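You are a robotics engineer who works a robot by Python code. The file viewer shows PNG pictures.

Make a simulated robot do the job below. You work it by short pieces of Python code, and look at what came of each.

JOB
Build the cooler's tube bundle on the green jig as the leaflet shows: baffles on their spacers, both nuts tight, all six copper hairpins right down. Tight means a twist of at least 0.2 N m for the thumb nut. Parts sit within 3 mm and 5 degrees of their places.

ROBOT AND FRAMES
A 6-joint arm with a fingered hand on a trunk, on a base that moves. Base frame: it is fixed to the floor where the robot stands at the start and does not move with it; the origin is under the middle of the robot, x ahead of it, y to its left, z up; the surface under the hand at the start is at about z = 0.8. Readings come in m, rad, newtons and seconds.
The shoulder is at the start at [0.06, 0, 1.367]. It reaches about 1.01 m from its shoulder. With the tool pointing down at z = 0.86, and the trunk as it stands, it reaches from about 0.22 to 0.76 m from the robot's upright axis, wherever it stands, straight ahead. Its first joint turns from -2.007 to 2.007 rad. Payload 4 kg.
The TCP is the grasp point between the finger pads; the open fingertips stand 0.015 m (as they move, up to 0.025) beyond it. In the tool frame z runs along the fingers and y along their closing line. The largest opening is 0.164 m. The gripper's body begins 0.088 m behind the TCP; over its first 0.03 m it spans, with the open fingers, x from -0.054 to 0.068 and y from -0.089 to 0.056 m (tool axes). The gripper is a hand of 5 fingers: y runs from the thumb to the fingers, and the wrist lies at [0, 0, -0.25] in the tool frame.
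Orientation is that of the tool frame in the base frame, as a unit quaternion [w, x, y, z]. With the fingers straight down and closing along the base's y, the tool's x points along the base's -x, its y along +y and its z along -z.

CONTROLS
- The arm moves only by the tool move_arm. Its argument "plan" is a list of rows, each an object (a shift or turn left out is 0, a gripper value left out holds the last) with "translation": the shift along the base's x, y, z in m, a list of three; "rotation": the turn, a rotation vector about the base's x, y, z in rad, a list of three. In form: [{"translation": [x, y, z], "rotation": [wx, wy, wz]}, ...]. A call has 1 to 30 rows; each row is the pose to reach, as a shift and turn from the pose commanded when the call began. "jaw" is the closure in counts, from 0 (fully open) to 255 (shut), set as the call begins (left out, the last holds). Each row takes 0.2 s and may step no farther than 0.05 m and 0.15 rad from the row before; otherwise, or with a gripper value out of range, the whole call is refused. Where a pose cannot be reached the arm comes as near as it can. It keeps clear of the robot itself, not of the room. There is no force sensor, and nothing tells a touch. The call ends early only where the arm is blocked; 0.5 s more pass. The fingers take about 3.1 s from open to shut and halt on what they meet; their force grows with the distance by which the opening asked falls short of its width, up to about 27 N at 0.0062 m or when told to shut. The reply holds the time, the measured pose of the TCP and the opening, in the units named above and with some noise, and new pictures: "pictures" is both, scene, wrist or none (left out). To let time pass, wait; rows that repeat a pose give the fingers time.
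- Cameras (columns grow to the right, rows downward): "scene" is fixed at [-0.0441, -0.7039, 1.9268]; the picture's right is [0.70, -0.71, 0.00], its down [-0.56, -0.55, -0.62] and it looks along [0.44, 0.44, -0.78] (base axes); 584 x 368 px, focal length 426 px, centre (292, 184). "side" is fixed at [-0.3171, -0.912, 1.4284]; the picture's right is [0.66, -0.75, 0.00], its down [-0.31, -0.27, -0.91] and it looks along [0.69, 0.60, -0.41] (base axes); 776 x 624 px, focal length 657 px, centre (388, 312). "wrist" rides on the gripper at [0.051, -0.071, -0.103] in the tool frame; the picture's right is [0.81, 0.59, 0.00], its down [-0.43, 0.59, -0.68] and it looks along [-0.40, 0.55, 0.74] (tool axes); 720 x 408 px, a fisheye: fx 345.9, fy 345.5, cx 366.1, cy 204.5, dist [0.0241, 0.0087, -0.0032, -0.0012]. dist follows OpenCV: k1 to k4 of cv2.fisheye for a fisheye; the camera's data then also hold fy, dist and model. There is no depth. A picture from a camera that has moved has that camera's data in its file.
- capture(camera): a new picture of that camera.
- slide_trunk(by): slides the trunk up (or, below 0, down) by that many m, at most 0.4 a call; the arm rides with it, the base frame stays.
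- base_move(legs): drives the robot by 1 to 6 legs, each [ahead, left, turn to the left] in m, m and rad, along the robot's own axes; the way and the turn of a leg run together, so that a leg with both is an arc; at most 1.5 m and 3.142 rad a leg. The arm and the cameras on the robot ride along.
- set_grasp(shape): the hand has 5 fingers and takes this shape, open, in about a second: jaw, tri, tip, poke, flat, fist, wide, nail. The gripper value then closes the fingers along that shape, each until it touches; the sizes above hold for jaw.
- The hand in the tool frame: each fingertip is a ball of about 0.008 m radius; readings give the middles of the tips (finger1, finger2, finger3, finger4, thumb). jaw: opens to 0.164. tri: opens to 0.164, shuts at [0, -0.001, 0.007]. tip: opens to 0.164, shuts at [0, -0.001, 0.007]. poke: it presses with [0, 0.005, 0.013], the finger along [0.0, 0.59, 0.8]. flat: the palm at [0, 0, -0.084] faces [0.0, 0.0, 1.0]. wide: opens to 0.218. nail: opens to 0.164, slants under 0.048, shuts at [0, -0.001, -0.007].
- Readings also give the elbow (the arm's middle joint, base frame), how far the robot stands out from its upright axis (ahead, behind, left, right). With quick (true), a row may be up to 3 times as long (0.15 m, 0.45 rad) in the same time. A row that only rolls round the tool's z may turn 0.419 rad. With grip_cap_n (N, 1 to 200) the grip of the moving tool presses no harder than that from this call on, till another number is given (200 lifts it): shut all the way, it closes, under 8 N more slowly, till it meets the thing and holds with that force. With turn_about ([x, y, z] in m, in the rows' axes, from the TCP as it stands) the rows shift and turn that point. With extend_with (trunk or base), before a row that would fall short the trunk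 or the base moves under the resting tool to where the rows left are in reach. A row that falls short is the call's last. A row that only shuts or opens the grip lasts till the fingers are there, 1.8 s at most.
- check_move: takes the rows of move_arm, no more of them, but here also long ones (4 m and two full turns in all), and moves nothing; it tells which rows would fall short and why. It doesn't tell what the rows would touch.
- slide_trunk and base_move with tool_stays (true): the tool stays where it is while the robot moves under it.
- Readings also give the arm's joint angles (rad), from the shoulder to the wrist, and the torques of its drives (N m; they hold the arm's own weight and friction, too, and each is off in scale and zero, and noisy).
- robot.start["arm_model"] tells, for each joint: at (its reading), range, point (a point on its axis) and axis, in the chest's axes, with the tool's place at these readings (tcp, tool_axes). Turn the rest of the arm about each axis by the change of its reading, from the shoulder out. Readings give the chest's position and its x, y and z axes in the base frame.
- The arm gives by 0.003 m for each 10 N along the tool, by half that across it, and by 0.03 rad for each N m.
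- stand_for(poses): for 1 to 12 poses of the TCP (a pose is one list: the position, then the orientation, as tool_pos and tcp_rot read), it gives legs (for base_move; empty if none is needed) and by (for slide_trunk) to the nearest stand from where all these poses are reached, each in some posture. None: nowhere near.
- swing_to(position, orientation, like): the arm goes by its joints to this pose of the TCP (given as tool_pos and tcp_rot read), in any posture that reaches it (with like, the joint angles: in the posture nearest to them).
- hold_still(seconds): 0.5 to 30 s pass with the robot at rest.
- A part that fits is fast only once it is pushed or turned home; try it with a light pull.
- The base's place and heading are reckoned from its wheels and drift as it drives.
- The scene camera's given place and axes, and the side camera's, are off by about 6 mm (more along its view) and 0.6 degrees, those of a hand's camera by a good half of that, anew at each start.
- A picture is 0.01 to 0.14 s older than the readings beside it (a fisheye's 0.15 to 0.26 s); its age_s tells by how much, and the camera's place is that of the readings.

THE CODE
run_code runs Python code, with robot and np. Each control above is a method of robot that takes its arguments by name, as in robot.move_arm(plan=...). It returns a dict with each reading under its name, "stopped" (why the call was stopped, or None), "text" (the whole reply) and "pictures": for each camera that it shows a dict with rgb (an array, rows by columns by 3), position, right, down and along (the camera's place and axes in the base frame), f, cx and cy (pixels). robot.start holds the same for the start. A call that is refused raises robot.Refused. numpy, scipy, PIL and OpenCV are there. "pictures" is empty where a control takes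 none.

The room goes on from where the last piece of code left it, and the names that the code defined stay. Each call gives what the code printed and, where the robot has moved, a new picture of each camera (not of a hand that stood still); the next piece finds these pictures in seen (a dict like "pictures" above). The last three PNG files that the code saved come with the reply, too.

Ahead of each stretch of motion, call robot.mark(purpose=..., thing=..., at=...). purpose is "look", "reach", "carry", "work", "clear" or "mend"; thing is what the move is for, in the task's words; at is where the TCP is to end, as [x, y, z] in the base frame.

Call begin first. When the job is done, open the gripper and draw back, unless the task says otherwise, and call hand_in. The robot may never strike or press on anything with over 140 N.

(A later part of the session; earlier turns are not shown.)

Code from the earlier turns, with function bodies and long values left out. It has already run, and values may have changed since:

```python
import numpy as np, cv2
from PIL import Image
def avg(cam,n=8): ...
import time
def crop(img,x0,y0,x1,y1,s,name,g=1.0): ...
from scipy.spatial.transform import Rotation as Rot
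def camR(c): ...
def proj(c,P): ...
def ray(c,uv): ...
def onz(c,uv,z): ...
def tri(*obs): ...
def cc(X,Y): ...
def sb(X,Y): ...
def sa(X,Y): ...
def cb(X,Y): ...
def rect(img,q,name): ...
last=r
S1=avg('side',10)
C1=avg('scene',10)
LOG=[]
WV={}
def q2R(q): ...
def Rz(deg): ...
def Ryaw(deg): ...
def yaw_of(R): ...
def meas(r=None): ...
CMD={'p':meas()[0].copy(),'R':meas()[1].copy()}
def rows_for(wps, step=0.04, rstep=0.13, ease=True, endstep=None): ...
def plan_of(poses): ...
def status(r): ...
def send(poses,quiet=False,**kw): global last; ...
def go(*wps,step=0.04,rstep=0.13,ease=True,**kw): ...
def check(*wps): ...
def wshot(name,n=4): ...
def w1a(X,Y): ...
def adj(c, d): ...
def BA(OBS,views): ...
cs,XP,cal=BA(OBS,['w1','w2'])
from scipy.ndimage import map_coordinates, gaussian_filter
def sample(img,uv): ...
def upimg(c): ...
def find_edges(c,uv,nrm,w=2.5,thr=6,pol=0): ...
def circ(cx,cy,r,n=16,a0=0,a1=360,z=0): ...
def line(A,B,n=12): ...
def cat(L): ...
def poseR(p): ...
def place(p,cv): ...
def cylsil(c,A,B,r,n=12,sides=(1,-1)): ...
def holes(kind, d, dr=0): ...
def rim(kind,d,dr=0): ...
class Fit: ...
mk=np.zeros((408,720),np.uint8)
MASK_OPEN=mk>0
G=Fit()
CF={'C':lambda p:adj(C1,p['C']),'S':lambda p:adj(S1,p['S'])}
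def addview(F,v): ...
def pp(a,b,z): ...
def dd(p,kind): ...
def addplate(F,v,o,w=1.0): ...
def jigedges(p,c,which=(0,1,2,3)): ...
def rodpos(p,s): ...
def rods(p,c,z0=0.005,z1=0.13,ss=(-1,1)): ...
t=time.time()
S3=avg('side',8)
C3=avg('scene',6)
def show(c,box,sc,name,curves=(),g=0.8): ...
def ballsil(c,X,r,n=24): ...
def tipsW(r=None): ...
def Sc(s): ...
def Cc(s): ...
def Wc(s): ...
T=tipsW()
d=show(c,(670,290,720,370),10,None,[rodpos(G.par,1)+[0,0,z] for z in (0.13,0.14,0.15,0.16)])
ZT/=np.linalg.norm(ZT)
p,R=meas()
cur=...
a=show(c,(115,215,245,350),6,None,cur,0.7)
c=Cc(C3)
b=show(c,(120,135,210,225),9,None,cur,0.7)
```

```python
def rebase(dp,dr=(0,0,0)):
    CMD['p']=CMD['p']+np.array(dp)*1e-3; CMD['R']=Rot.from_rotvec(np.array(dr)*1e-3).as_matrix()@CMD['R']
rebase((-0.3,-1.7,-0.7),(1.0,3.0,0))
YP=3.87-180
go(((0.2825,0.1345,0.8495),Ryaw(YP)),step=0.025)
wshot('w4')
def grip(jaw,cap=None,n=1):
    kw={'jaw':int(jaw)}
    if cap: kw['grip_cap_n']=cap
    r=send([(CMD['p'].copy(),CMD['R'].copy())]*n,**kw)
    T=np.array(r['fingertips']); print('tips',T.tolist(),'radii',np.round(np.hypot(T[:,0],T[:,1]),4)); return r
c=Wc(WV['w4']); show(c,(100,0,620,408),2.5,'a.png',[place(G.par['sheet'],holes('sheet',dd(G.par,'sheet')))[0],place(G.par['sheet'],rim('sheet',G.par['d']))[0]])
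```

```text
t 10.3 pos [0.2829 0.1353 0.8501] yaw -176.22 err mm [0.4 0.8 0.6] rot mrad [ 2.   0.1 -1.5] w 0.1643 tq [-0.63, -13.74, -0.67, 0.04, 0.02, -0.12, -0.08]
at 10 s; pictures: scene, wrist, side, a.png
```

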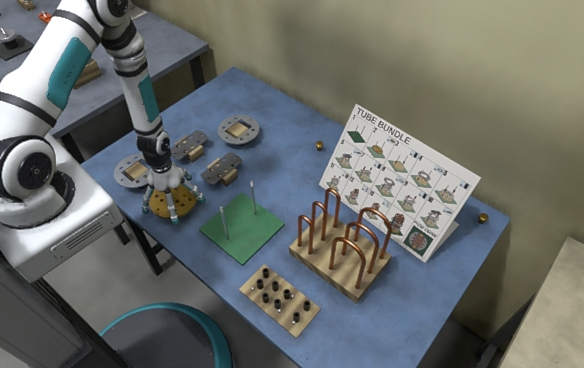

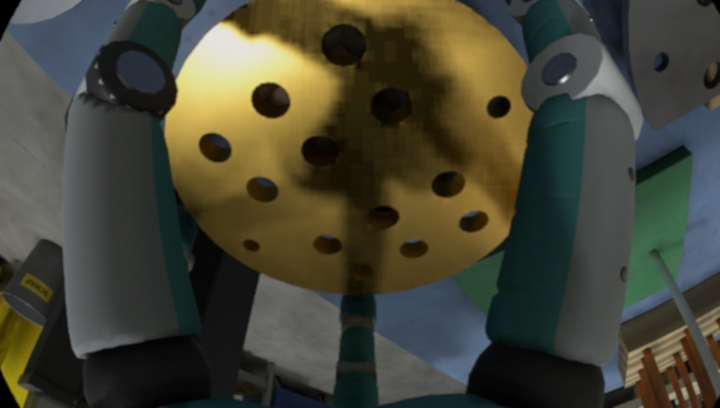

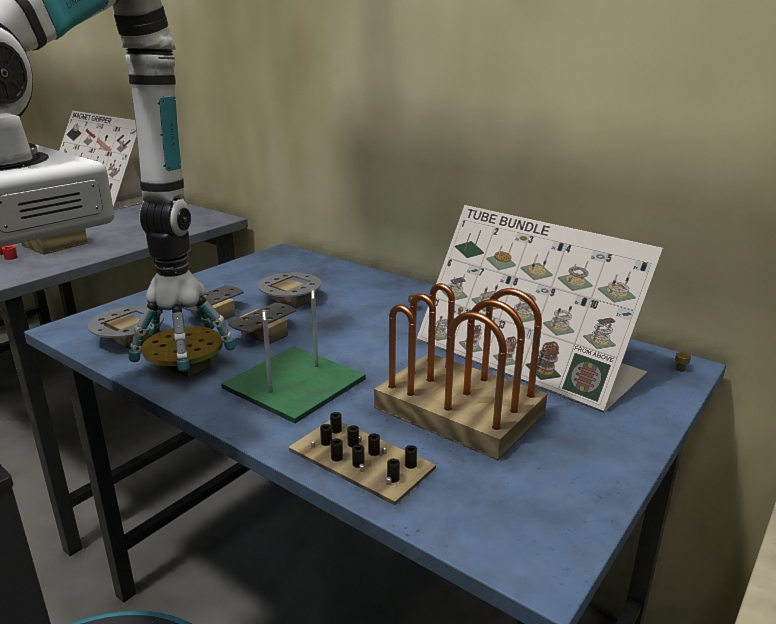

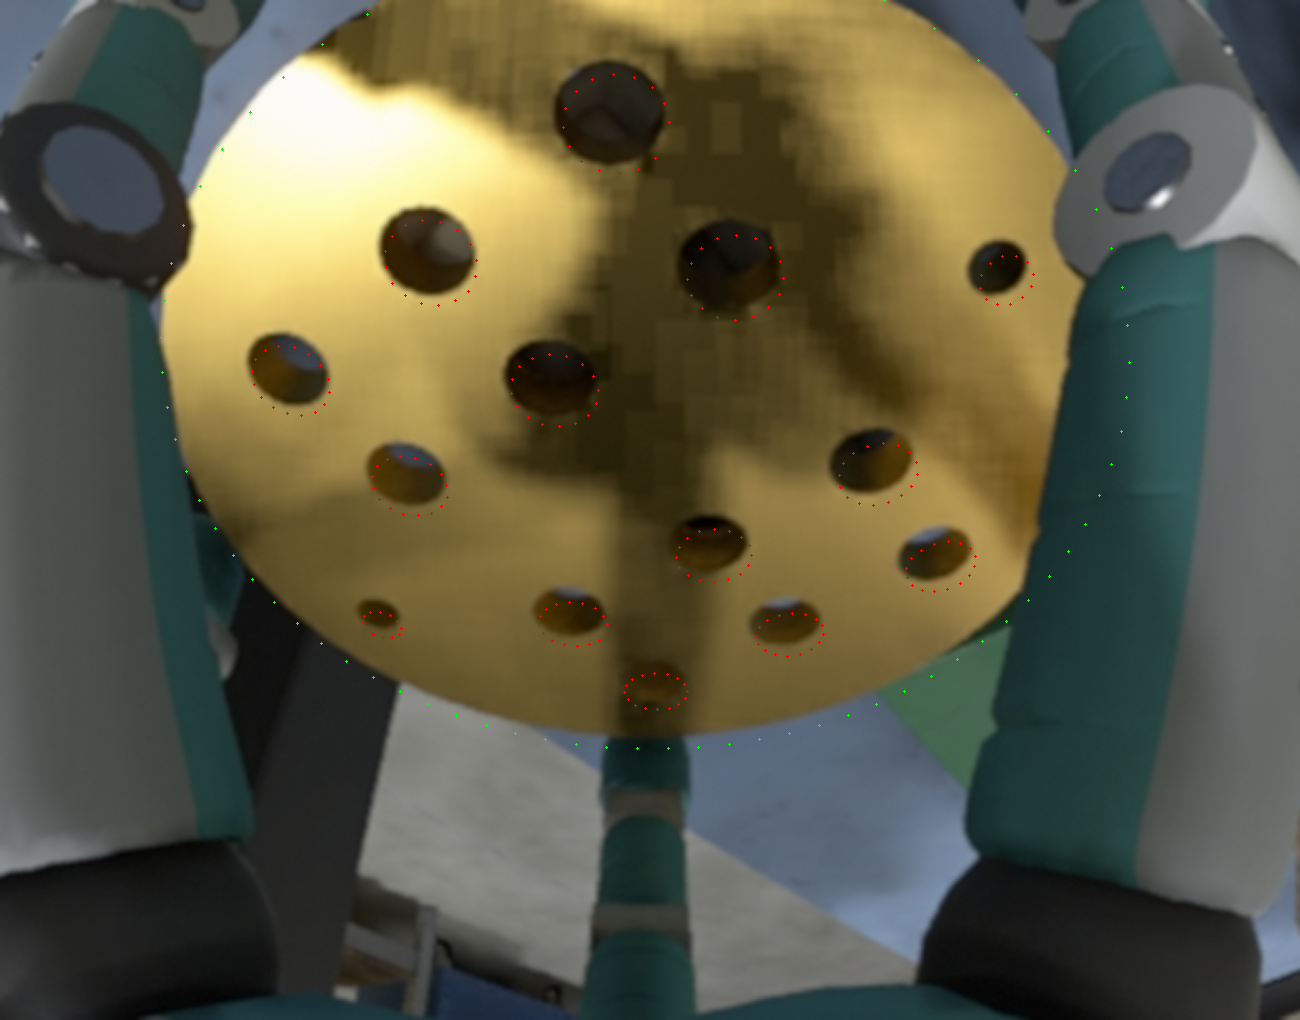

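```python
r=robot.capture(camera='wrist'); print({a:b for a,b in r.items() if a!='pictures'},{a:b for a,b in r['pictures']['wrist'].items() if a!='rgb'})
print({a:b for a,b in WV['w4'].items() if a in('position','age_s','right')})
v=wshot('w4b')
print(cv2.phaseCorrelate(WV['w4']['rgbf'][20:280,200:500].mean(2),v['rgbf'][20:280,200:500].mean(2)))
def locate(v,items,wins=(7,4,2,1.5),sig=(0.003,0.002),verbose=True):
    F=Fit(); upimg(v)
    for k in G.par: F.add(k,G.par[k])
    F.add('n',np.zeros(6),[sig[0]]*3+[sig[1]]*3); F.add('dr',[0],0.0003)
    cf=lambda p:adj(adj(v,p['n']),p['W'])
    for nm,fn in items: F.item(nm,cf,fn)
    F.solve(wins,free=['n','dr'],verbose=verbose); R=camR(v)
    print('world rot',R.T@F.par['n'][:3]*1e3,'world shift',R.T@F.par['n'][3:]*1e3); F.cf=cf
    return F
v['mask']=MASK_OPEN
F=locate(v,[('h',lambda p,c:place(p['sheet'],holes('sheet',dd(p,'sheet'),p['dr'][0]))),('r',lambda p,c:place(p['sheet'],rim('sheet',p['d'],p['dr'][0]))),('jig',jigedges),('rods',rods)])
```

```text
{'stopped': None, 'text': 'taken', 'taken': ''} {'position': array([0.3292, 0.2098, 0.9531]), 'right': array([ 0.8459, -0.5333, -0.0023]), 'down': array([-0.392 , -0.6249,  0.6751]), 'along': array([-0.3615, -0.5703, -0.7377]), 'f': 345.9, 'cx': 366.1, 'cy': 204.5, 'fy': 345.5, 'dist': array([ 0.0241,  0.0087, -0.0032, -0.0012]), 'model': 'fisheye', 'age_s': 0.176}
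{'position': array([0.3292, 0.2098, 0.9531]), 'right': array([ 0.8459, -0.5333, -0.0023]), 'age_s': 0.176}
((-0.010994189927941989, 0.011673591598366784), 0.9977677544487847)
h:205/216,0.11 r:32/72,0.28 jig:38/80,0.12 rods:34/80,0.25
n [-2.76  1.71  1.28  0.66  1.61 -0.9 ] +- [0.65 0.32 0.28 0.05 0.1  0.05]
dr [0.33] +- [0.01]
world rot [-3.4653 -0.3279  0.2218] world shift [ 0.2549 -0.8449  1.7486]
at 10 s; pictures: none, as the robot has not moved
```

```python
grip(255)
v=wshot('w5'); v['mask']=MASK_OPEN
for nm in ('w4','w5'):
    print(WV[nm]['position'],WV[nm]['along'])
print(cv2.phaseCorrelate(WV['w4']['rgbf'][140:330,645:715].mean(2),v['rgbf'][140:330,645:715].mean(2)),cv2.phaseCorrelate(WV['w4']['rgbf'][200:380,0:55].mean(2),v['rgbf'][200:380,0:55].mean(2)))
F=locate(v,[('h',lambda p,c:place(p['sheet'],holes('sheet',dd(p,'sheet'),p['dr'][0]))),('r',lambda p,c:place(p['sheet'],rim('sheet',p['d'],p['dr'][0]))),('jig',jigedges),('rods',rods)])
```

```text
t 11.9 pos [0.2828 0.1352 0.8505] yaw -176.22 err mm [0.3 0.7 1. ] rot mrad [ 2.1 -1.9 -1.5] w 0.1455 tq [0.32, -14.36, -0.54, -0.43, -0.06, -0.02, -0.1] 
tips [[0.0737, -0.0249, 0.0072], [0.0469, 0.0641, 0.0071], [-0.0471, 0.0658, 0.0063], [-0.076, -0.025, 0.007], [-0.0004, -0.0797, 0.0088]] radii [0.0778 0.0794 0.0809 0.08   0.0797]
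[0.3292 0.2098 0.9531] [-0.3615 -0.5703 -0.7377]
[0.329  0.2096 0.9536] [-0.3601 -0.5694 -0.739 ]
((0.3996976752878396, 0.905387235695656), 0.8739255426658524) ((-0.09092416738964104, 0.5062998631253777), 0.9581597842110527)
h:204/216,0.11 r:28/72,0.33 jig:38/80,0.09 rods:33/80,0.28
n [-1.96  1.75  2.45  0.35  0.61 -0.16] +- [0.65 0.32 0.27 0.05 0.09 0.05]
dr [0.35] +- [0.01]
world rot [-3.2311 -1.4527 -0.6254] world shift [ 0.1187 -0.4758  0.5315]
at 12 s; pictures: scene, wrist, side
```

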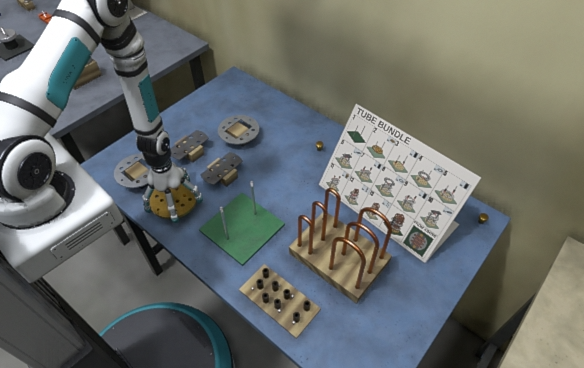

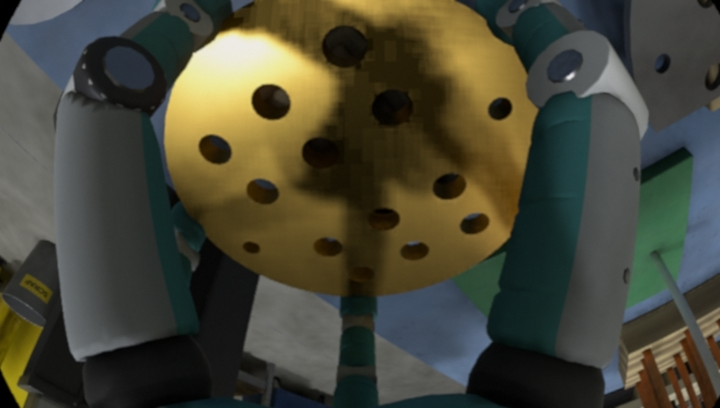

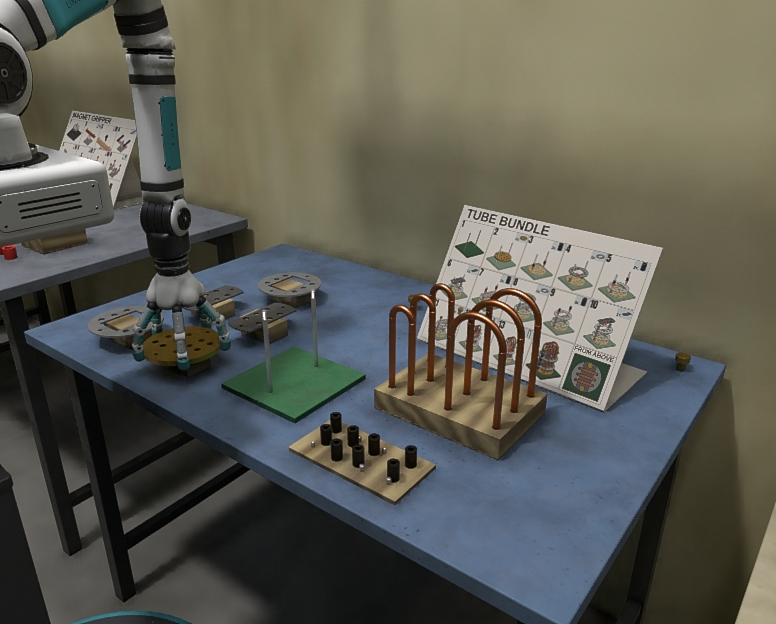

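```python
v=WV['w5']; p,R=meas()
# nominal camera mount in the tool frame
ms=[(WV[k]['tR'].T@(WV[k]['position']-WV[k]['tp']),camR(WV[k])@WV[k]['tR']) for k in ('w0','w1','w2','w3','w4','w5')]
MP=np.mean([m[0] for m in ms],0); MR=Rot.from_matrix([m[1] for m in ms]).mean().as_matrix(); print(MP,MR,np.std([m[0] for m in ms],0))
def camat(p,R,like=None):
    c=dict(like or WV['w5']); c['position']=np.array(p)+R@MP; c['right'],c['down'],c['along']=MR@R.T; return c
def toolpose(c):
    R=camR(c).T@MR; return c['position']-R@MP,R
cur=[]
A=rodpos(G.par,-1);B=rodpos(G.par,1)
im=None; ims=[]
for hp in [(0.30,0.10,0.995),(0.32,0.06,0.995),(0.34,0.02,0.995),(0.377,-0.0795,0.995)]:
    c=Wc(camat(hp,Ryaw(YP)))
    ims.append(show(c,(0,0,720,408),1.1,None,[np.array([X+[0,0,z] for z in np.linspace(0,0.16,40)]) for X in (A,B)]+[jigedges(G.par,c)[0],np.array([XP['sp%d'%i] for i in range(8)])]))
Image.fromarray(np.vstack([np.hstack(ims[:2]),np.hstack(ims[2:])])).save('a.png')
```

```text
[ 0.0515 -0.0703 -0.1034] [[ 0.8091  0.5876  0.0014]
 [-0.4312  0.5953 -0.678 ]
 [-0.3992  0.548   0.7351]] [0.0005 0.001  0.001 ]
at 12 s; pictures: a.png
```

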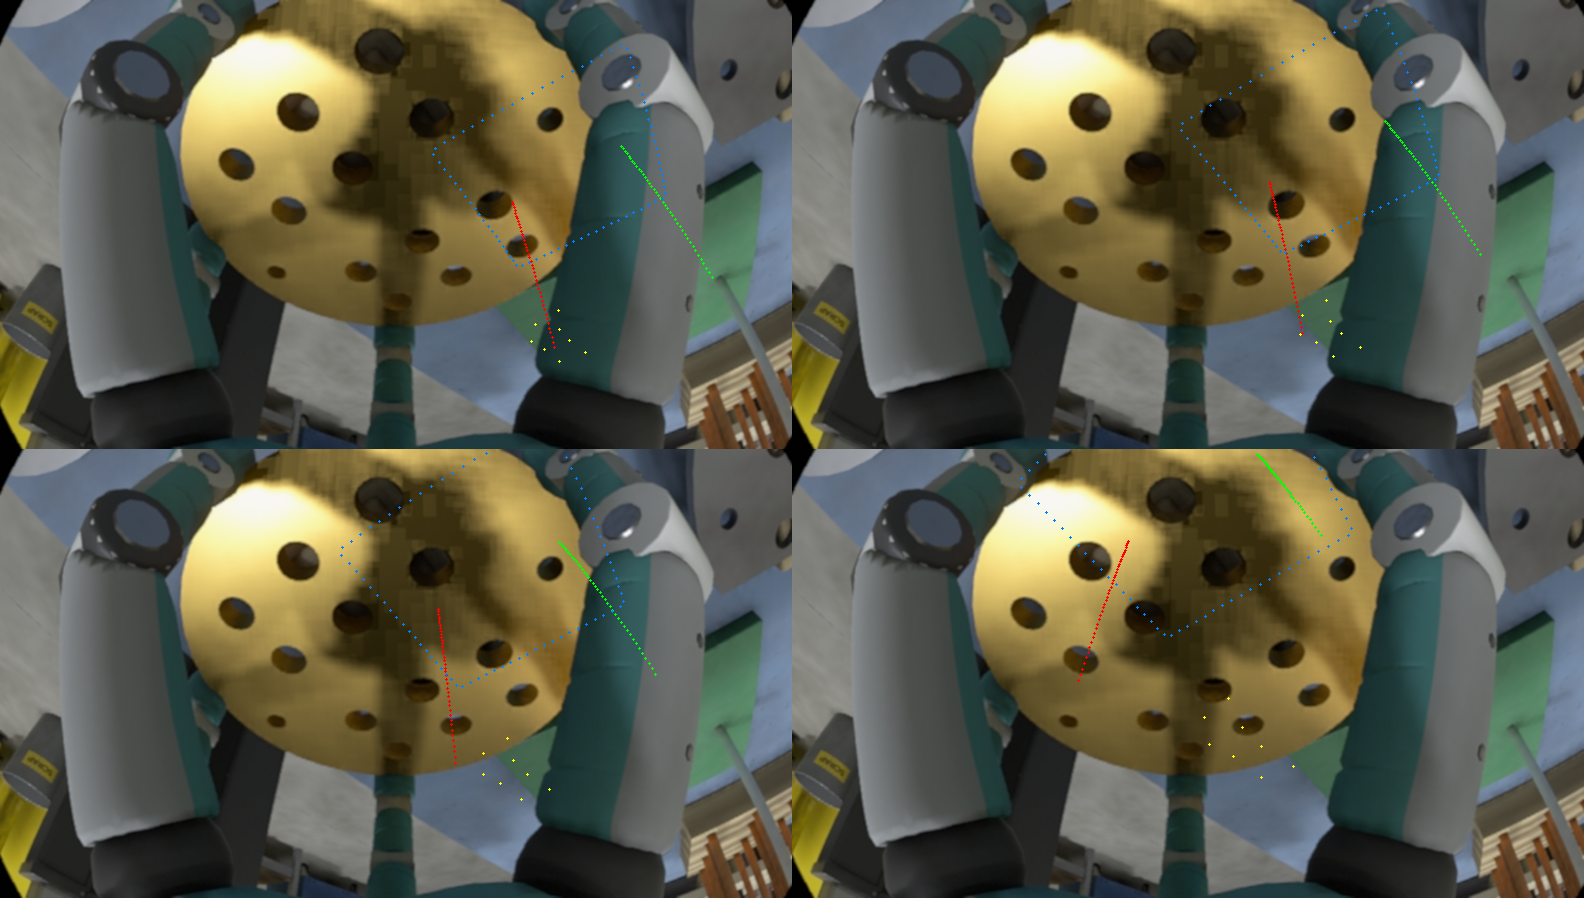

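```python
for k,m in zip(('w0','w1','w2','w3','w4','w5'),ms):
    p,R=toolpose(WV[k]); print(k,m[0],Rot.from_matrix(m[1]@MR.T).as_rotvec()*1e3,'cam-derived',p,Rot.from_matrix(R@Ryaw(yaw_of(R)).T).as_rotvec()*1e3,'%.2f'%yaw_of(R),'read',WV[k]['tp'])
print(robot.start['pictures']['wrist']['position']-robot.start['tool_pos'])
for l in LOG: print(l[0],l[2]['joint angles'],l[2]['chest position'],l[2]['chest axes'],l[2]['trunk travel left (down, up)'])
```

```text
w0 [ 0.0513 -0.0701 -0.1023] [-0.0129 -0.4207  0.7578] cam-derived [0.1977 0.388  1.2608] [-0.1314 -0.1573 -0.    ] 0.05 read [0.1975 0.3878 1.2619]
w1 [ 0.0513 -0.0689 -0.103 ] [ 0.8984 -1.7657 -0.3557] cam-derived [0.2257 0.2694 1.1488] [ 5.1677  0.8471 -0.0025] -69.90 read [0.2242 0.2689 1.149 ]
w2 [ 0.0515 -0.0694 -0.1053] [ 2.0597  1.962  -2.1645] cam-derived [0.2529 0.1577 1.0312] [1.6045 1.1539 0.0006] -124.99 read [0.2524 0.1585 1.0291]
w3 [ 0.0526 -0.0705 -0.1038] [ 2.1865 -0.5648  0.3152] cam-derived [0.2791 0.1319 0.9151] [-2.0769  4.9979  0.0045] -176.41 read [0.2781 0.1319 0.9145]
w4 [ 0.0511 -0.0715 -0.1029] [-2.1467  0.1439 -0.3792] cam-derived [0.2826 0.1367 0.8494] [ 3.7349 -1.2061  0.0026] -176.24 read [0.2829 0.1353 0.8501]
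w5 [ 0.0512 -0.0714 -0.1029] [-2.9851  0.6453  1.8263] cam-derived [0.2825 0.1366 0.8497] [ 5.5055 -2.0747  0.0065] -176.16 read [0.2828 0.1352 0.8505]
[-0.0514 -0.0708  0.1038]
[0.225 0.27  1.15 ] [-0.806, 0.183, 0.0, 2.34, 0.005, 0.613, 0.452] [-0.0891, 0.003, 1.3668] [[1.0, 0.0001, -0.0005], [-0.0001, 1.0, -0.0017], [0.0005, 0.0017, 1.0]] [-0.895, 0.095]
[0.25 0.16 1.03] [-0.504, 0.463, 0.0, 2.452, 0.021, 0.229, 1.094] [-0.0886, 0.0026, 1.3668] [[1.0, 0.0001, -0.0009], [-0.0001, 1.0, -0.0014], [0.0009, 0.0014, 1.0]] [-0.895, 0.095]
[0.279 0.134 0.915] [-0.4, 0.853, 0.0, 2.278, 0.148, 0.014, 1.758] [-0.0878, 0.0026, 1.3663] [[1.0, 0.0001, -0.0013], [-0.0001, 1.0, -0.0015], [0.0013, 0.0015, 1.0]] [-0.895, 0.095]
[0.2825 0.1345 0.8495] [-0.407, 1.058, 0.0, 2.152, -0.037, -0.07, 1.948] [-0.0875, 0.0027, 1.3663] [[1.0, 0.0001, -0.0015], [-0.0001, 1.0, -0.0016], [0.0015, 0.0016, 1.0]] [-0.895, 0.095]
[0.2825 0.1345 0.8495] [-0.405, 1.056, 0.0, 2.152, -0.054, -0.072, 1.963] [-0.0876, 0.0026, 1.3663] [[1.0, 0.0001, -0.0014], [-0.0001, 1.0, -0.0016], [0.0014, 0.0016, 1.0]] [-0.895, 0.095]
at 12 s; pictures: none, as the robot has not moved
```

```python
WV['w4']['mask']=MASK_OPEN
mk=np.zeros((408,720),np.uint8)
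for poly in ([(135,0),(240,0),(195,45),(170,90),(160,125),(172,195),(208,215),(204,330),(220,408),(50,408),(50,110),(80,45)],[(470,0),(600,0),(655,120),(640,408),(465,408),(484,330),(490,270),(512,200),(528,120),(520,65),(495,35)],[(335,292),(380,292),(384,408),(328,408)]):
    cv2.fillPoly(mk,[np.int32(poly)],1)
MASK_DISC=mk>0; WV['w5']['mask']=MASK_DISC
for v in ('w4','w5'):
    upimg(WV[v]); addview(G,v)
G.par['nw4']=np.array([-2.76,1.71,1.28,0.66,1.61,-0.9])*1e-3; G.par['nw5']=np.array([-1.96,1.75,2.45,0.35,0.61,-0.16])*1e-3
addplate(G,'w4','sheet'); addplate(G,'w4','strip1');addplate(G,'w5','strip1')
G.add('sheetb',G.par['sheet'])
G.item('w5sheeth',CF['w5'],lambda p,c:place(p['sheetb'],holes('sheet',dd(p,'sheet'),p['drw5'][0])))
G.item('w5sheetr',CF['w5'],lambda p,c:place(p['sheetb'],rim('sheet',p['d'],p['drw5'][0])))
G.extra.append(lambda p:(p['sheet'][2]-p['sheetb'][2])/0.0001)
for v in ('w4','w5'):
    G.item(v+'jig',CF[v],jigedges); G.item(v+'rods',CF[v],rods)
for v in ('w1','w2','w3','w4','w5'): G.sig['n'+v][:]=[.002]*3+[.001]*3
G.solve((2,1.5,1.2),verbose=False)
for k in ('W','sheet','sheetb','jig','ring1','strip1'): print(k,G.par[k]*1e3,G.sd[k]*1e3)
for v in ('w1','w2','w3','w4','w5'):
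    c=adj(WV[v],G.par['n'+v]); p,R=toolpose(c); pc,Rc=toolpose(WV[v])
    print(v,'vision-cam',(p-pc)*1e3,Rot.from_matrix(R@Rc.T).as_rotvec()*1e3,' vision-read',(p-WV[v]['tp'])*1e3,Rot.from_matrix(R@WV[v]['tR'].T).as_rotvec()*1e3)
```

```text
W [ 0.3646  0.8011 -4.3419  4.6815 -0.2088  6.6964] [0.9584 2.4649 2.6504 0.7707 0.5939 0.5596]
sheet [282.5161 134.9653 848.5164  66.0395] [0.6969 0.7641 0.5579 3.471 ]
sheetb [282.465  134.939  848.5254  66.5451] [0.708  0.7736 0.5622 3.5262]
jig [376.9304 -79.2624 809.8275  67.2119] [1.0719 0.9739 0.5831 3.4997]
ring1 [269.9162 324.9777 842.5271  66.8945] [0.9073 0.7534 0.6044 3.7583]
strip1 [473.2689 127.8001 842.7264  68.0247] [0.7264 1.1858 0.5784 3.8682]
w1 vision-cam [0.3699 0.2197 1.0471] [ 0.347  -0.029   0.7747]  vision-read [1.8889 0.7462 0.8024] [ 1.583  -1.3177  1.7036]
w2 vision-cam [-0.8798  0.653  -1.4858] [ 1.4703  3.0354 -0.2897]  vision-read [-0.3381 -0.1759  0.5995] [-0.4804  2.3461 -3.2046]
w3 vision-cam [ 0.0186  0.1533 -0.729 ] [ 0.8678 -0.0669 -0.0014]  vision-read [ 1.004   0.1638 -0.0903] [-1.0825  0.9352  0.6242]
w4 vision-cam [ 0.1281 -0.7322  1.3225] [-2.0701  0.515   0.2039]  vision-read [-0.2213  0.6357  0.6422] [-0.3348 -0.7562 -0.1771]
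w5 vision-cam [-0.0244 -0.3513  0.0097] [-1.7976 -0.6849 -0.279 ]  vision-read [-0.2892  1.0403 -0.7406] [ 1.6399 -0.8289  0.6297]
at 12 s; pictures: none, as the robot has not moved
```

```python
robot.mark(purpose='carry',thing='brass tube sheet',at=[0.377,-0.079,0.827])
go(((0.2825,0.1345,0.885),Ryaw(YP)),step=0.015)
def inhand(v,kind,init=None,wins=(6,3,2,1.5),verbose=False):
    # plate pose in a frame that rides with the tool (axes as the base's when yaw=0 of tool x)
    c=dict(v); c['position']=np.diag([1,-1,-1.])@MP; c['right'],c['down'],c['along']=MR@np.diag([1,-1,-1.]); c=adj(c,G.par['W']); c['_up']=upimg(v)
    F=Fit(); F.add('o',init if init is not None else [0,0,0,0,0,0],[.01,.01,.01,.1,.05,.05]); F.add('dr',[0],0.0003)
    cf=lambda p:c; d=dd(G.par,kind)
    F.item('h',cf,lambda p,c:place(p['o'],holes(kind,d,p['dr'][0]))); F.item('r',cf,lambda p,c:place(p['o'],rim(kind,d,p['dr'][0])),0.5)
    F.solve(wins,verbose=verbose); F.cf=cf; print('in hand',np.round(F.par['o']*1e3,2),[('%.2f'%np.median(np.abs(r)),len(r)) for r in F.res(F.par)]); return F
F=inhand(WV['w5'],'sheet',[0,0,-0.001,0,0,0])
v=wshot('w6'); v['mask']=MASK_DISC
F=inhand(v,'sheet',F.par['o']); print(toolpose(v)[0],last['fingertips'])
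```

```text
t 13.1 pos [0.2827 0.1352 0.8857] yaw -176.22 err mm [0.2 0.7 0.7] rot mrad [ 2.   0.1 -1.5] w 0.1451 tq [-0.38, -16.55, -0.49, -2.29, 0.05, 0.04, -0.03] 
in hand [-0.14 -1.31 -1.24 -0.12 -3.8   3.3 ] [('0.11', 203), ('0.32', 33)]
in hand [-0.14 -1.28 -1.84 -0.21 -5.72  2.59] [('0.14', 191), ('0.30', 35)]
[0.2837 0.1351 0.8845] [[0.0737, -0.0249, 0.0072], [0.0469, 0.0641, 0.0071], [-0.0471, 0.0658, 0.0063], [-0.076, -0.025, 0.007], [-0.0004, -0.0797, 0.0088]]
at 13 s; pictures: scene, wrist, side
```

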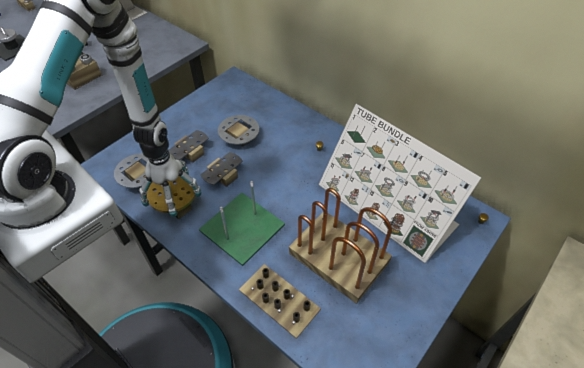

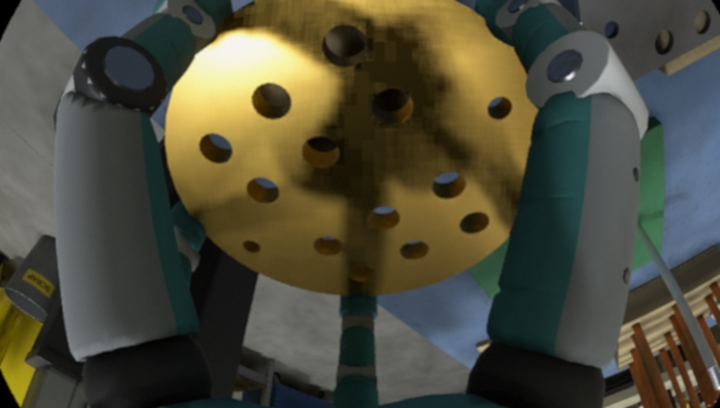

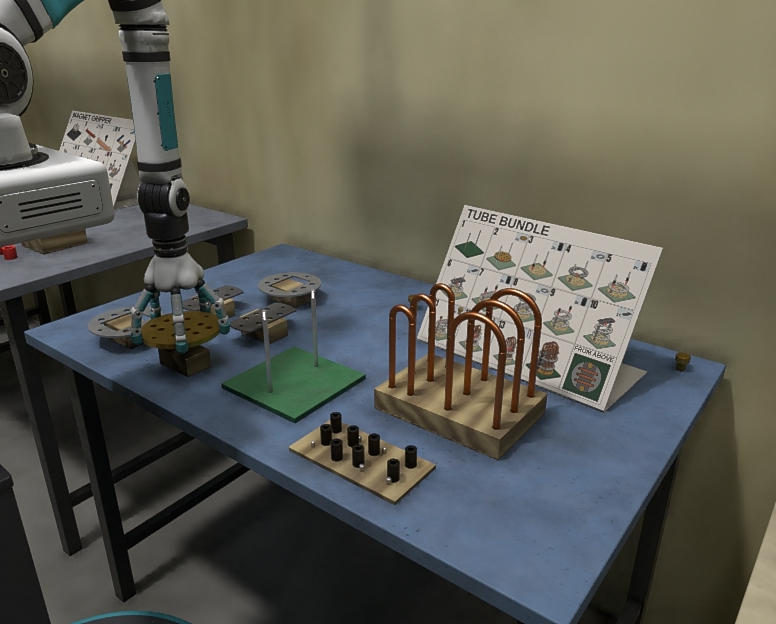

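```python
OH=F.par['o'].copy()
R=Ryaw(YP)
go(((0.295,0.105,0.965),R),((0.315,0.06,1.003),R),((0.3765,-0.079,1.001),R),((0.3765,-0.079,0.992),R,0.009),step=0.03)
v=wshot('w7'); v['mask']=MASK_DISC
F=inhand(v,'sheet',OH); print(toolpose(v)[0],last['joint angles'])
S7=avg('side',10); C7=avg('scene',10)
crop(S7['rgbf'],220,240,370,420,6,'a.png',0.7); crop(C7['rgbf'],190,140,300,270,8,'b.png',0.7)
```

```text
t 16.4 pos [ 0.3772 -0.0783  0.9926] yaw -176.22 err mm [0.7 0.7 0.6] rot mrad [ 0.1 -2.  -1.5] w 0.1448 tq [-0.04, -17.46, -0.93, -7.96, -0.06, -0.04, 0.04] 
in hand [-0.15 -1.12 -2.07  0.61 -5.05  2.89] [('0.14', 207), ('0.27', 33)]
[ 0.3777 -0.0773  0.9915] [0.194, 0.679, 0.0, 2.154, 0.005, 0.304, 1.304]
at 16 s; pictures: scene, wrist, side, a.png, b.png
```

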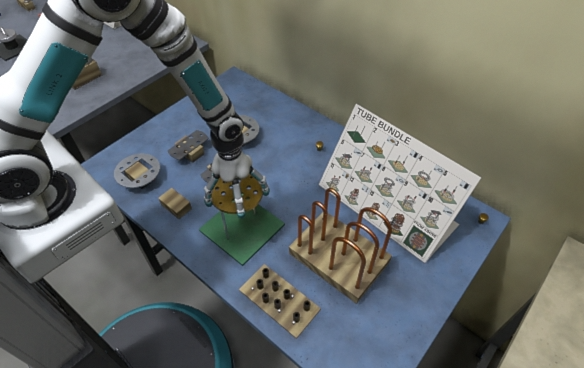

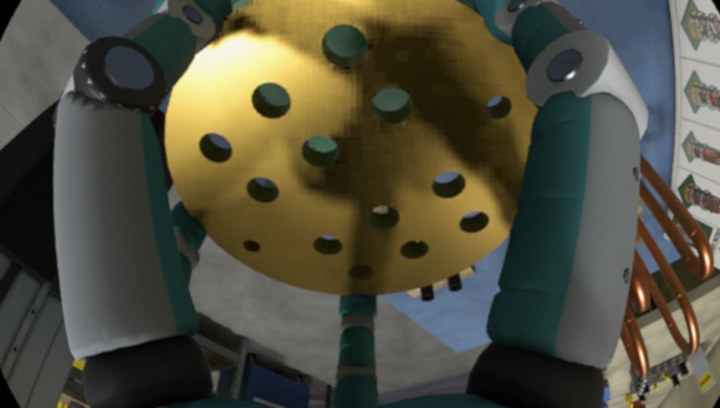

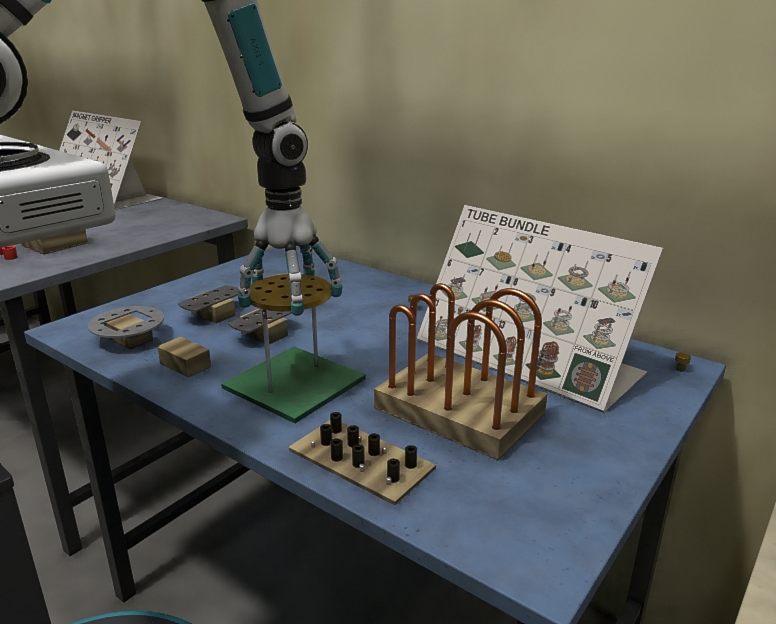

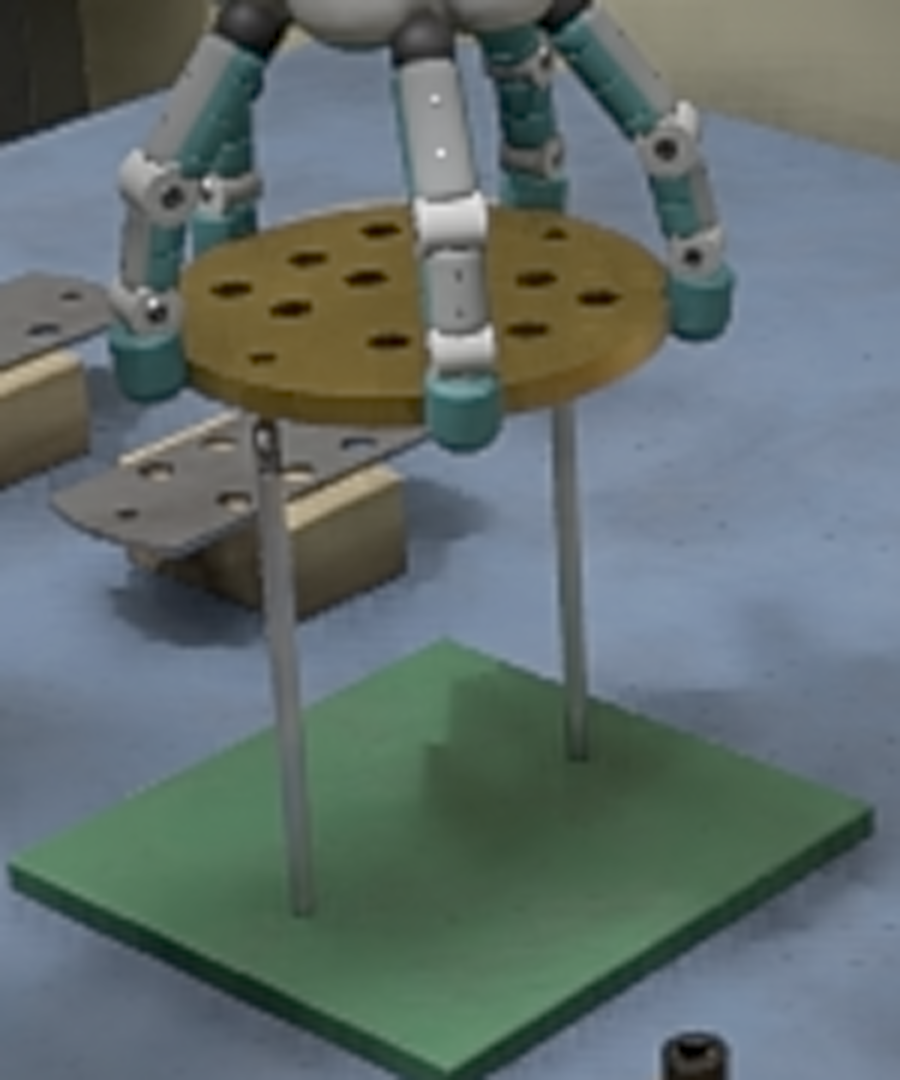

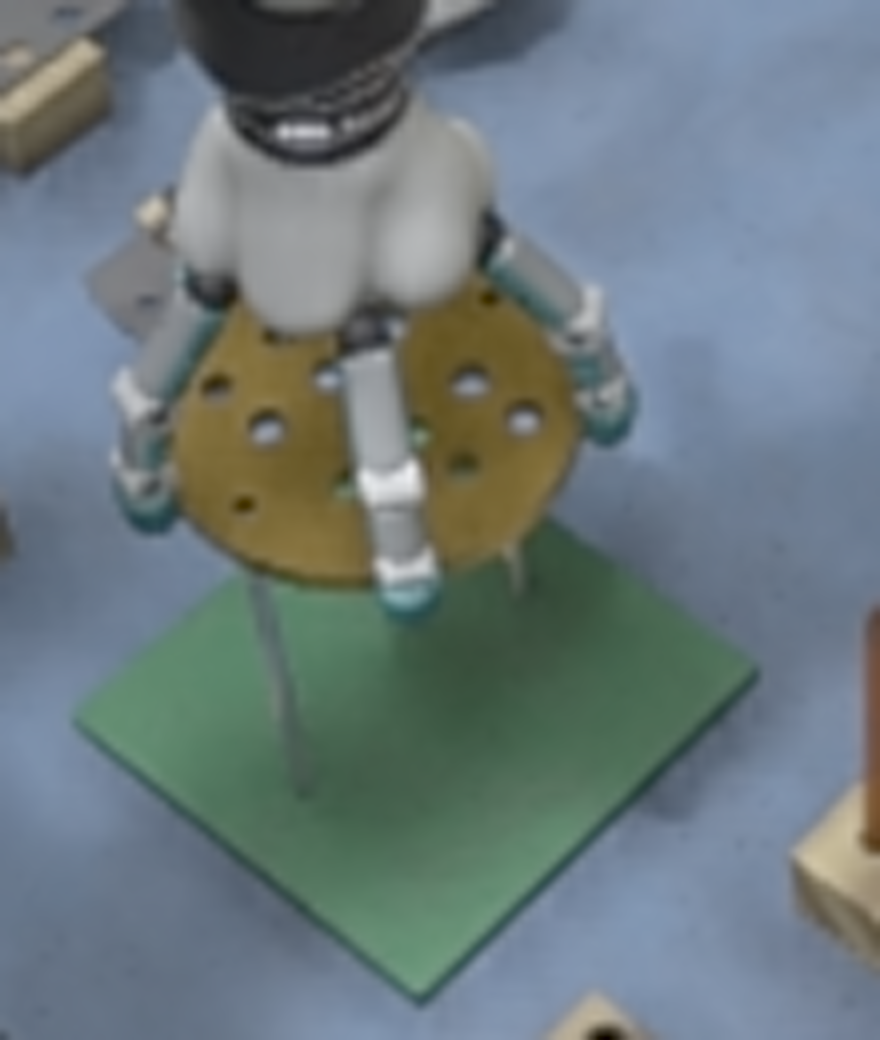

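```python
def handsegs(r=None):
    r=r or last; p,R=meas(r); S=[]
    for t in np.array(r['fingertips']):
        rr=np.hypot(t[0],t[1]); d=np.array([t[0]/rr,t[1]/rr,0])
        b=d*0.042+[0,0,-0.092]; k=d*(0.045+0.4*rr)+[0,0,-0.043]
        S+=[(b,k,0.0135),(k,t,0.0135)]
    S+=[(np.array([0,0,-0.105]),np.array([0,0,-0.11]),0.056),(np.array([0,0,-0.1]),np.array([0,0,-0.3]),0.04),(MP,MP+[0,0,-0.01],0.022)]
    return [(R@a+p,R@b+p,r_) for a,b,r_ in S]
def occluded(c,P,segs,skip=0.004):
    D=c['position']-P; D/=np.linalg.norm(D,axis=1)[:,None]; occ=np.zeros(len(P),bool)
    for a,b,r in segs:
        for t in np.linspace(0,1,max(3,int(np.linalg.norm(b-a)/0.005))):
            X=a+(b-a)*t; s=np.maximum(((X-P)*D).sum(1),skip); occ|=np.linalg.norm(P+D*s[:,None]-X,axis=1)<r
    return occ
def sub(cv,keep): return cv[0][keep],cv[1][keep]
def fixfit(kind,Sx,Cx,init,sig,segs,th,wins=(2,1.5,1.2),verbose=True):
    F=Fit(); F.add('o',init,sig); F.add('drS',[G.par['drS'][0]],0.0003); F.add('drC',[G.par['drC'][0]],0.0003); d=dd(G.par,kind); F.cf={}
    for nm,im,cam in (('S',Sx,Sc),('C',Cx,Cc)):
        upimg(im); c=cam(im); cf=(lambda c:(lambda p:c))(c); F.cf[nm]=cf
        keep=~occluded(c,place(np.array(init),holes(kind,d))[0],segs)
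        F.item(nm+'h',cf,lambda p,c,keep=keep,nm=nm:sub(place(p['o'],holes(kind,d,p['dr'+nm][0])),keep),0.8)
        az=np.degrees(np.arctan2(*(np.array(init[:2])-c['position'][:2])[::-1])-init[3])
        if kind!='strip':
            cvs=lambda dr,az=az:cat([circ(0,0,d[6]-dr,40,az-85,az+85),circ(0,0,d[6]-dr,40,az+95,az+265,-th)])
        else:
            def cvs(dr,az=az):
                a,b=rim(kind,d,dr); t=b-a; n=np.stack([t[:,1],-t[:,0]],1); n*=np.sign((n*a[:,:2]).sum(1))[:,None]
                n[24:]=np.stack([0*a[24:,1],np.sign(a[24:,1])],1)
                near=(n@np.array([np.cos(np.radians(az)),np.sin(np.radians(az))]))<0
                a=a.copy();b=b.copy();a[near,2]-=th;b[near,2]-=th; return a,b
        keep=~occluded(c,place(np.array(init),cvs(0))[0],segs)
        F.item(nm+'r',cf,lambda p,c,keep=keep,nm=nm,cvs=cvs:sub(place(p['o'],cvs(p['dr'+nm][0])),keep),0.8)
    F.solve(wins,verbose=verbose); return F
def plate_from_robot(OH,p,R):
    Rh=R@np.diag([1,-1,-1.]); X=p+Rh@OH[:3]; Rp=Rh@poseR(OH); yaw=np.arctan2(Rp[1,0],Rp[0,0]); tv=Rot.from_matrix(Rp@Rot.from_euler('z',-yaw).as_matrix()).as_rotvec()
    return np.r_[X,yaw,tv[:2]]
OH=F.par['o'].copy()
print('read',plate_from_robot(OH,*meas())*1e3,'cam',plate_from_robot(OH,*toolpose(WV['w7']))*1e3,'cmd',plate_from_robot(OH,CMD['p'],CMD['R'])*1e3)
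o0=plate_from_robot(OH,*meas())
for sz in (0.0005,0.01):
    K=fixfit('sheet',S7,C7,o0,[.002,.002,sz,.005,.003,.003],handsegs(),0.010)
print('jig',G.par['jig']*1e3)
K.draw(K.cf['S'],(235,260,345,325),12,'a.png',0.7);K.draw(K.cf['C'],(200,160,275,225),14,'b.png',0.7)
```

```text
read [377.1305 -79.423  990.5318  66.6434  -5.1649   0.5472] cam [377.6357 -78.4561 989.4076  67.8771  -3.7079  -0.9044] cmd [376.428  -80.1232 989.932   68.1457  -5.2348   2.5391]
Sh:158/160,0.08 Sr:40/40,0.19 Ch:82/110,0.23 Cr:26/26,0.12
o [377.89 -79.09 990.38  68.09  -5.47   0.63] +- [0.28 0.34 0.2  3.17 1.84 1.94]
drS [-0.13] +- [0.11]
drC [-0.69] +- [0.17]
Sh:158/160,0.08 Sr:40/40,0.19 Ch:84/110,0.23 Cr:26/26,0.11
o [377.96 -79.   990.32  68.17  -5.43   0.58] +- [0.3  0.36 0.22 3.17 1.84 1.94]
drS [-0.13] +- [0.11]
drC [-0.7] +- [0.17]
jig [376.9304 -79.2624 809.8275  67.2119]
at 16 s; pictures: a.png, b.png
```

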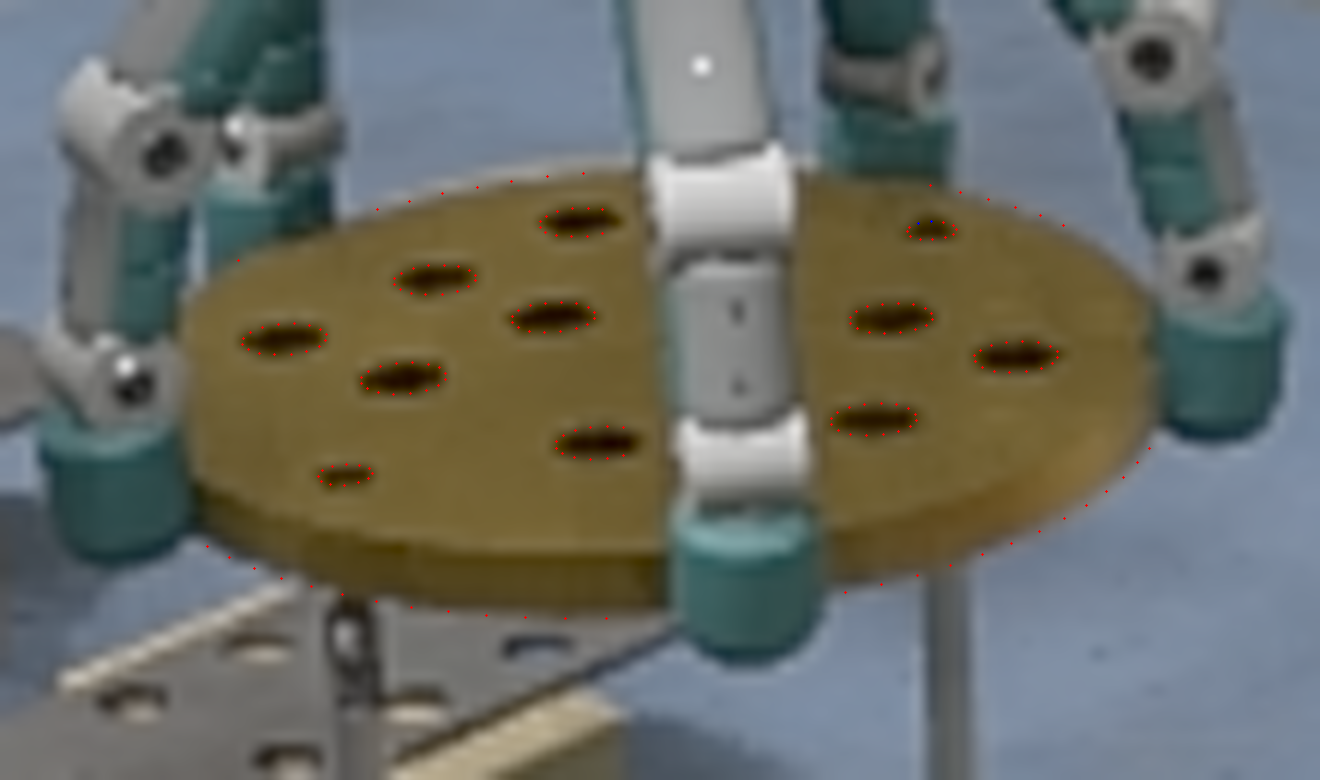

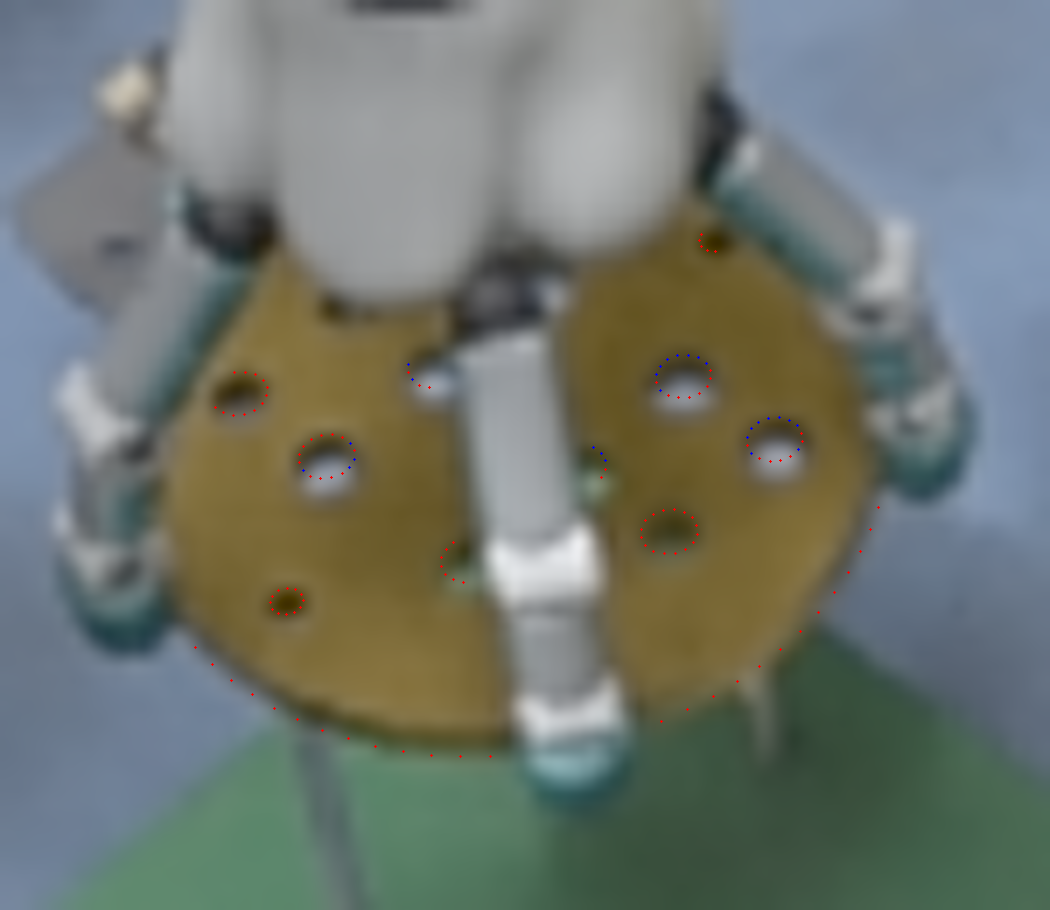

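```python
def rel(d,rz=0): return (CMD['p']+np.array(d)*1e-3,Rz(rz)@CMD['R'])
send([rel((-0.7,-0.1,-4)),rel((-0.7,-0.1,-8)),rel((-0.7,-0.1,-11)),rel((-0.7,-0.1,-13.5))])
v=wshot('w8'); v['mask']=MASK_DISC
F=inhand(v,'sheet',OH); print(toolpose(v)[0])
S8=avg('side',6); C8=avg('scene',6)
o0=plate_from_robot(F.par['o'],*meas()); print(o0*1e3)
K=fixfit('sheet',S8,C8,o0,[.002,.002,.001,.005,.003,.003],handsegs(),0.010)
crop(v['rgbf'],470,80,530,135,12,'a.png',0.6)
```

```text
t 17.5 pos [ 0.376  -0.0777  0.9791] yaw -176.22 err mm [0.2 1.4 0.6] rot mrad [ 0.1 -2.  -1.5] w 0.1448 tq [-0.19, -18.35, -0.87, -6.77, -0.06, 0.14, 0.01] 
in hand [-0.19 -1.05 -2.09  0.01 -4.81  2.8 ] [('0.16', 205), ('0.27', 34)]
[ 0.3768 -0.0777  0.9791]
[375.8843 -78.7574 977.0102  66.0442  -4.9208   0.4748]
Sh:156/158,0.08 Sr:38/40,0.18 Ch:75/108,0.28 Cr:25/26,0.14
o [376.98 -79.56 976.86  65.34  -4.95   0.68] +- [0.3  0.37 0.22 3.16 1.9  1.98]
drS [-0.12] +- [0.11]
drC [-0.56] +- [0.18]
at 18 s; pictures: scene, wrist, side, a.png
```

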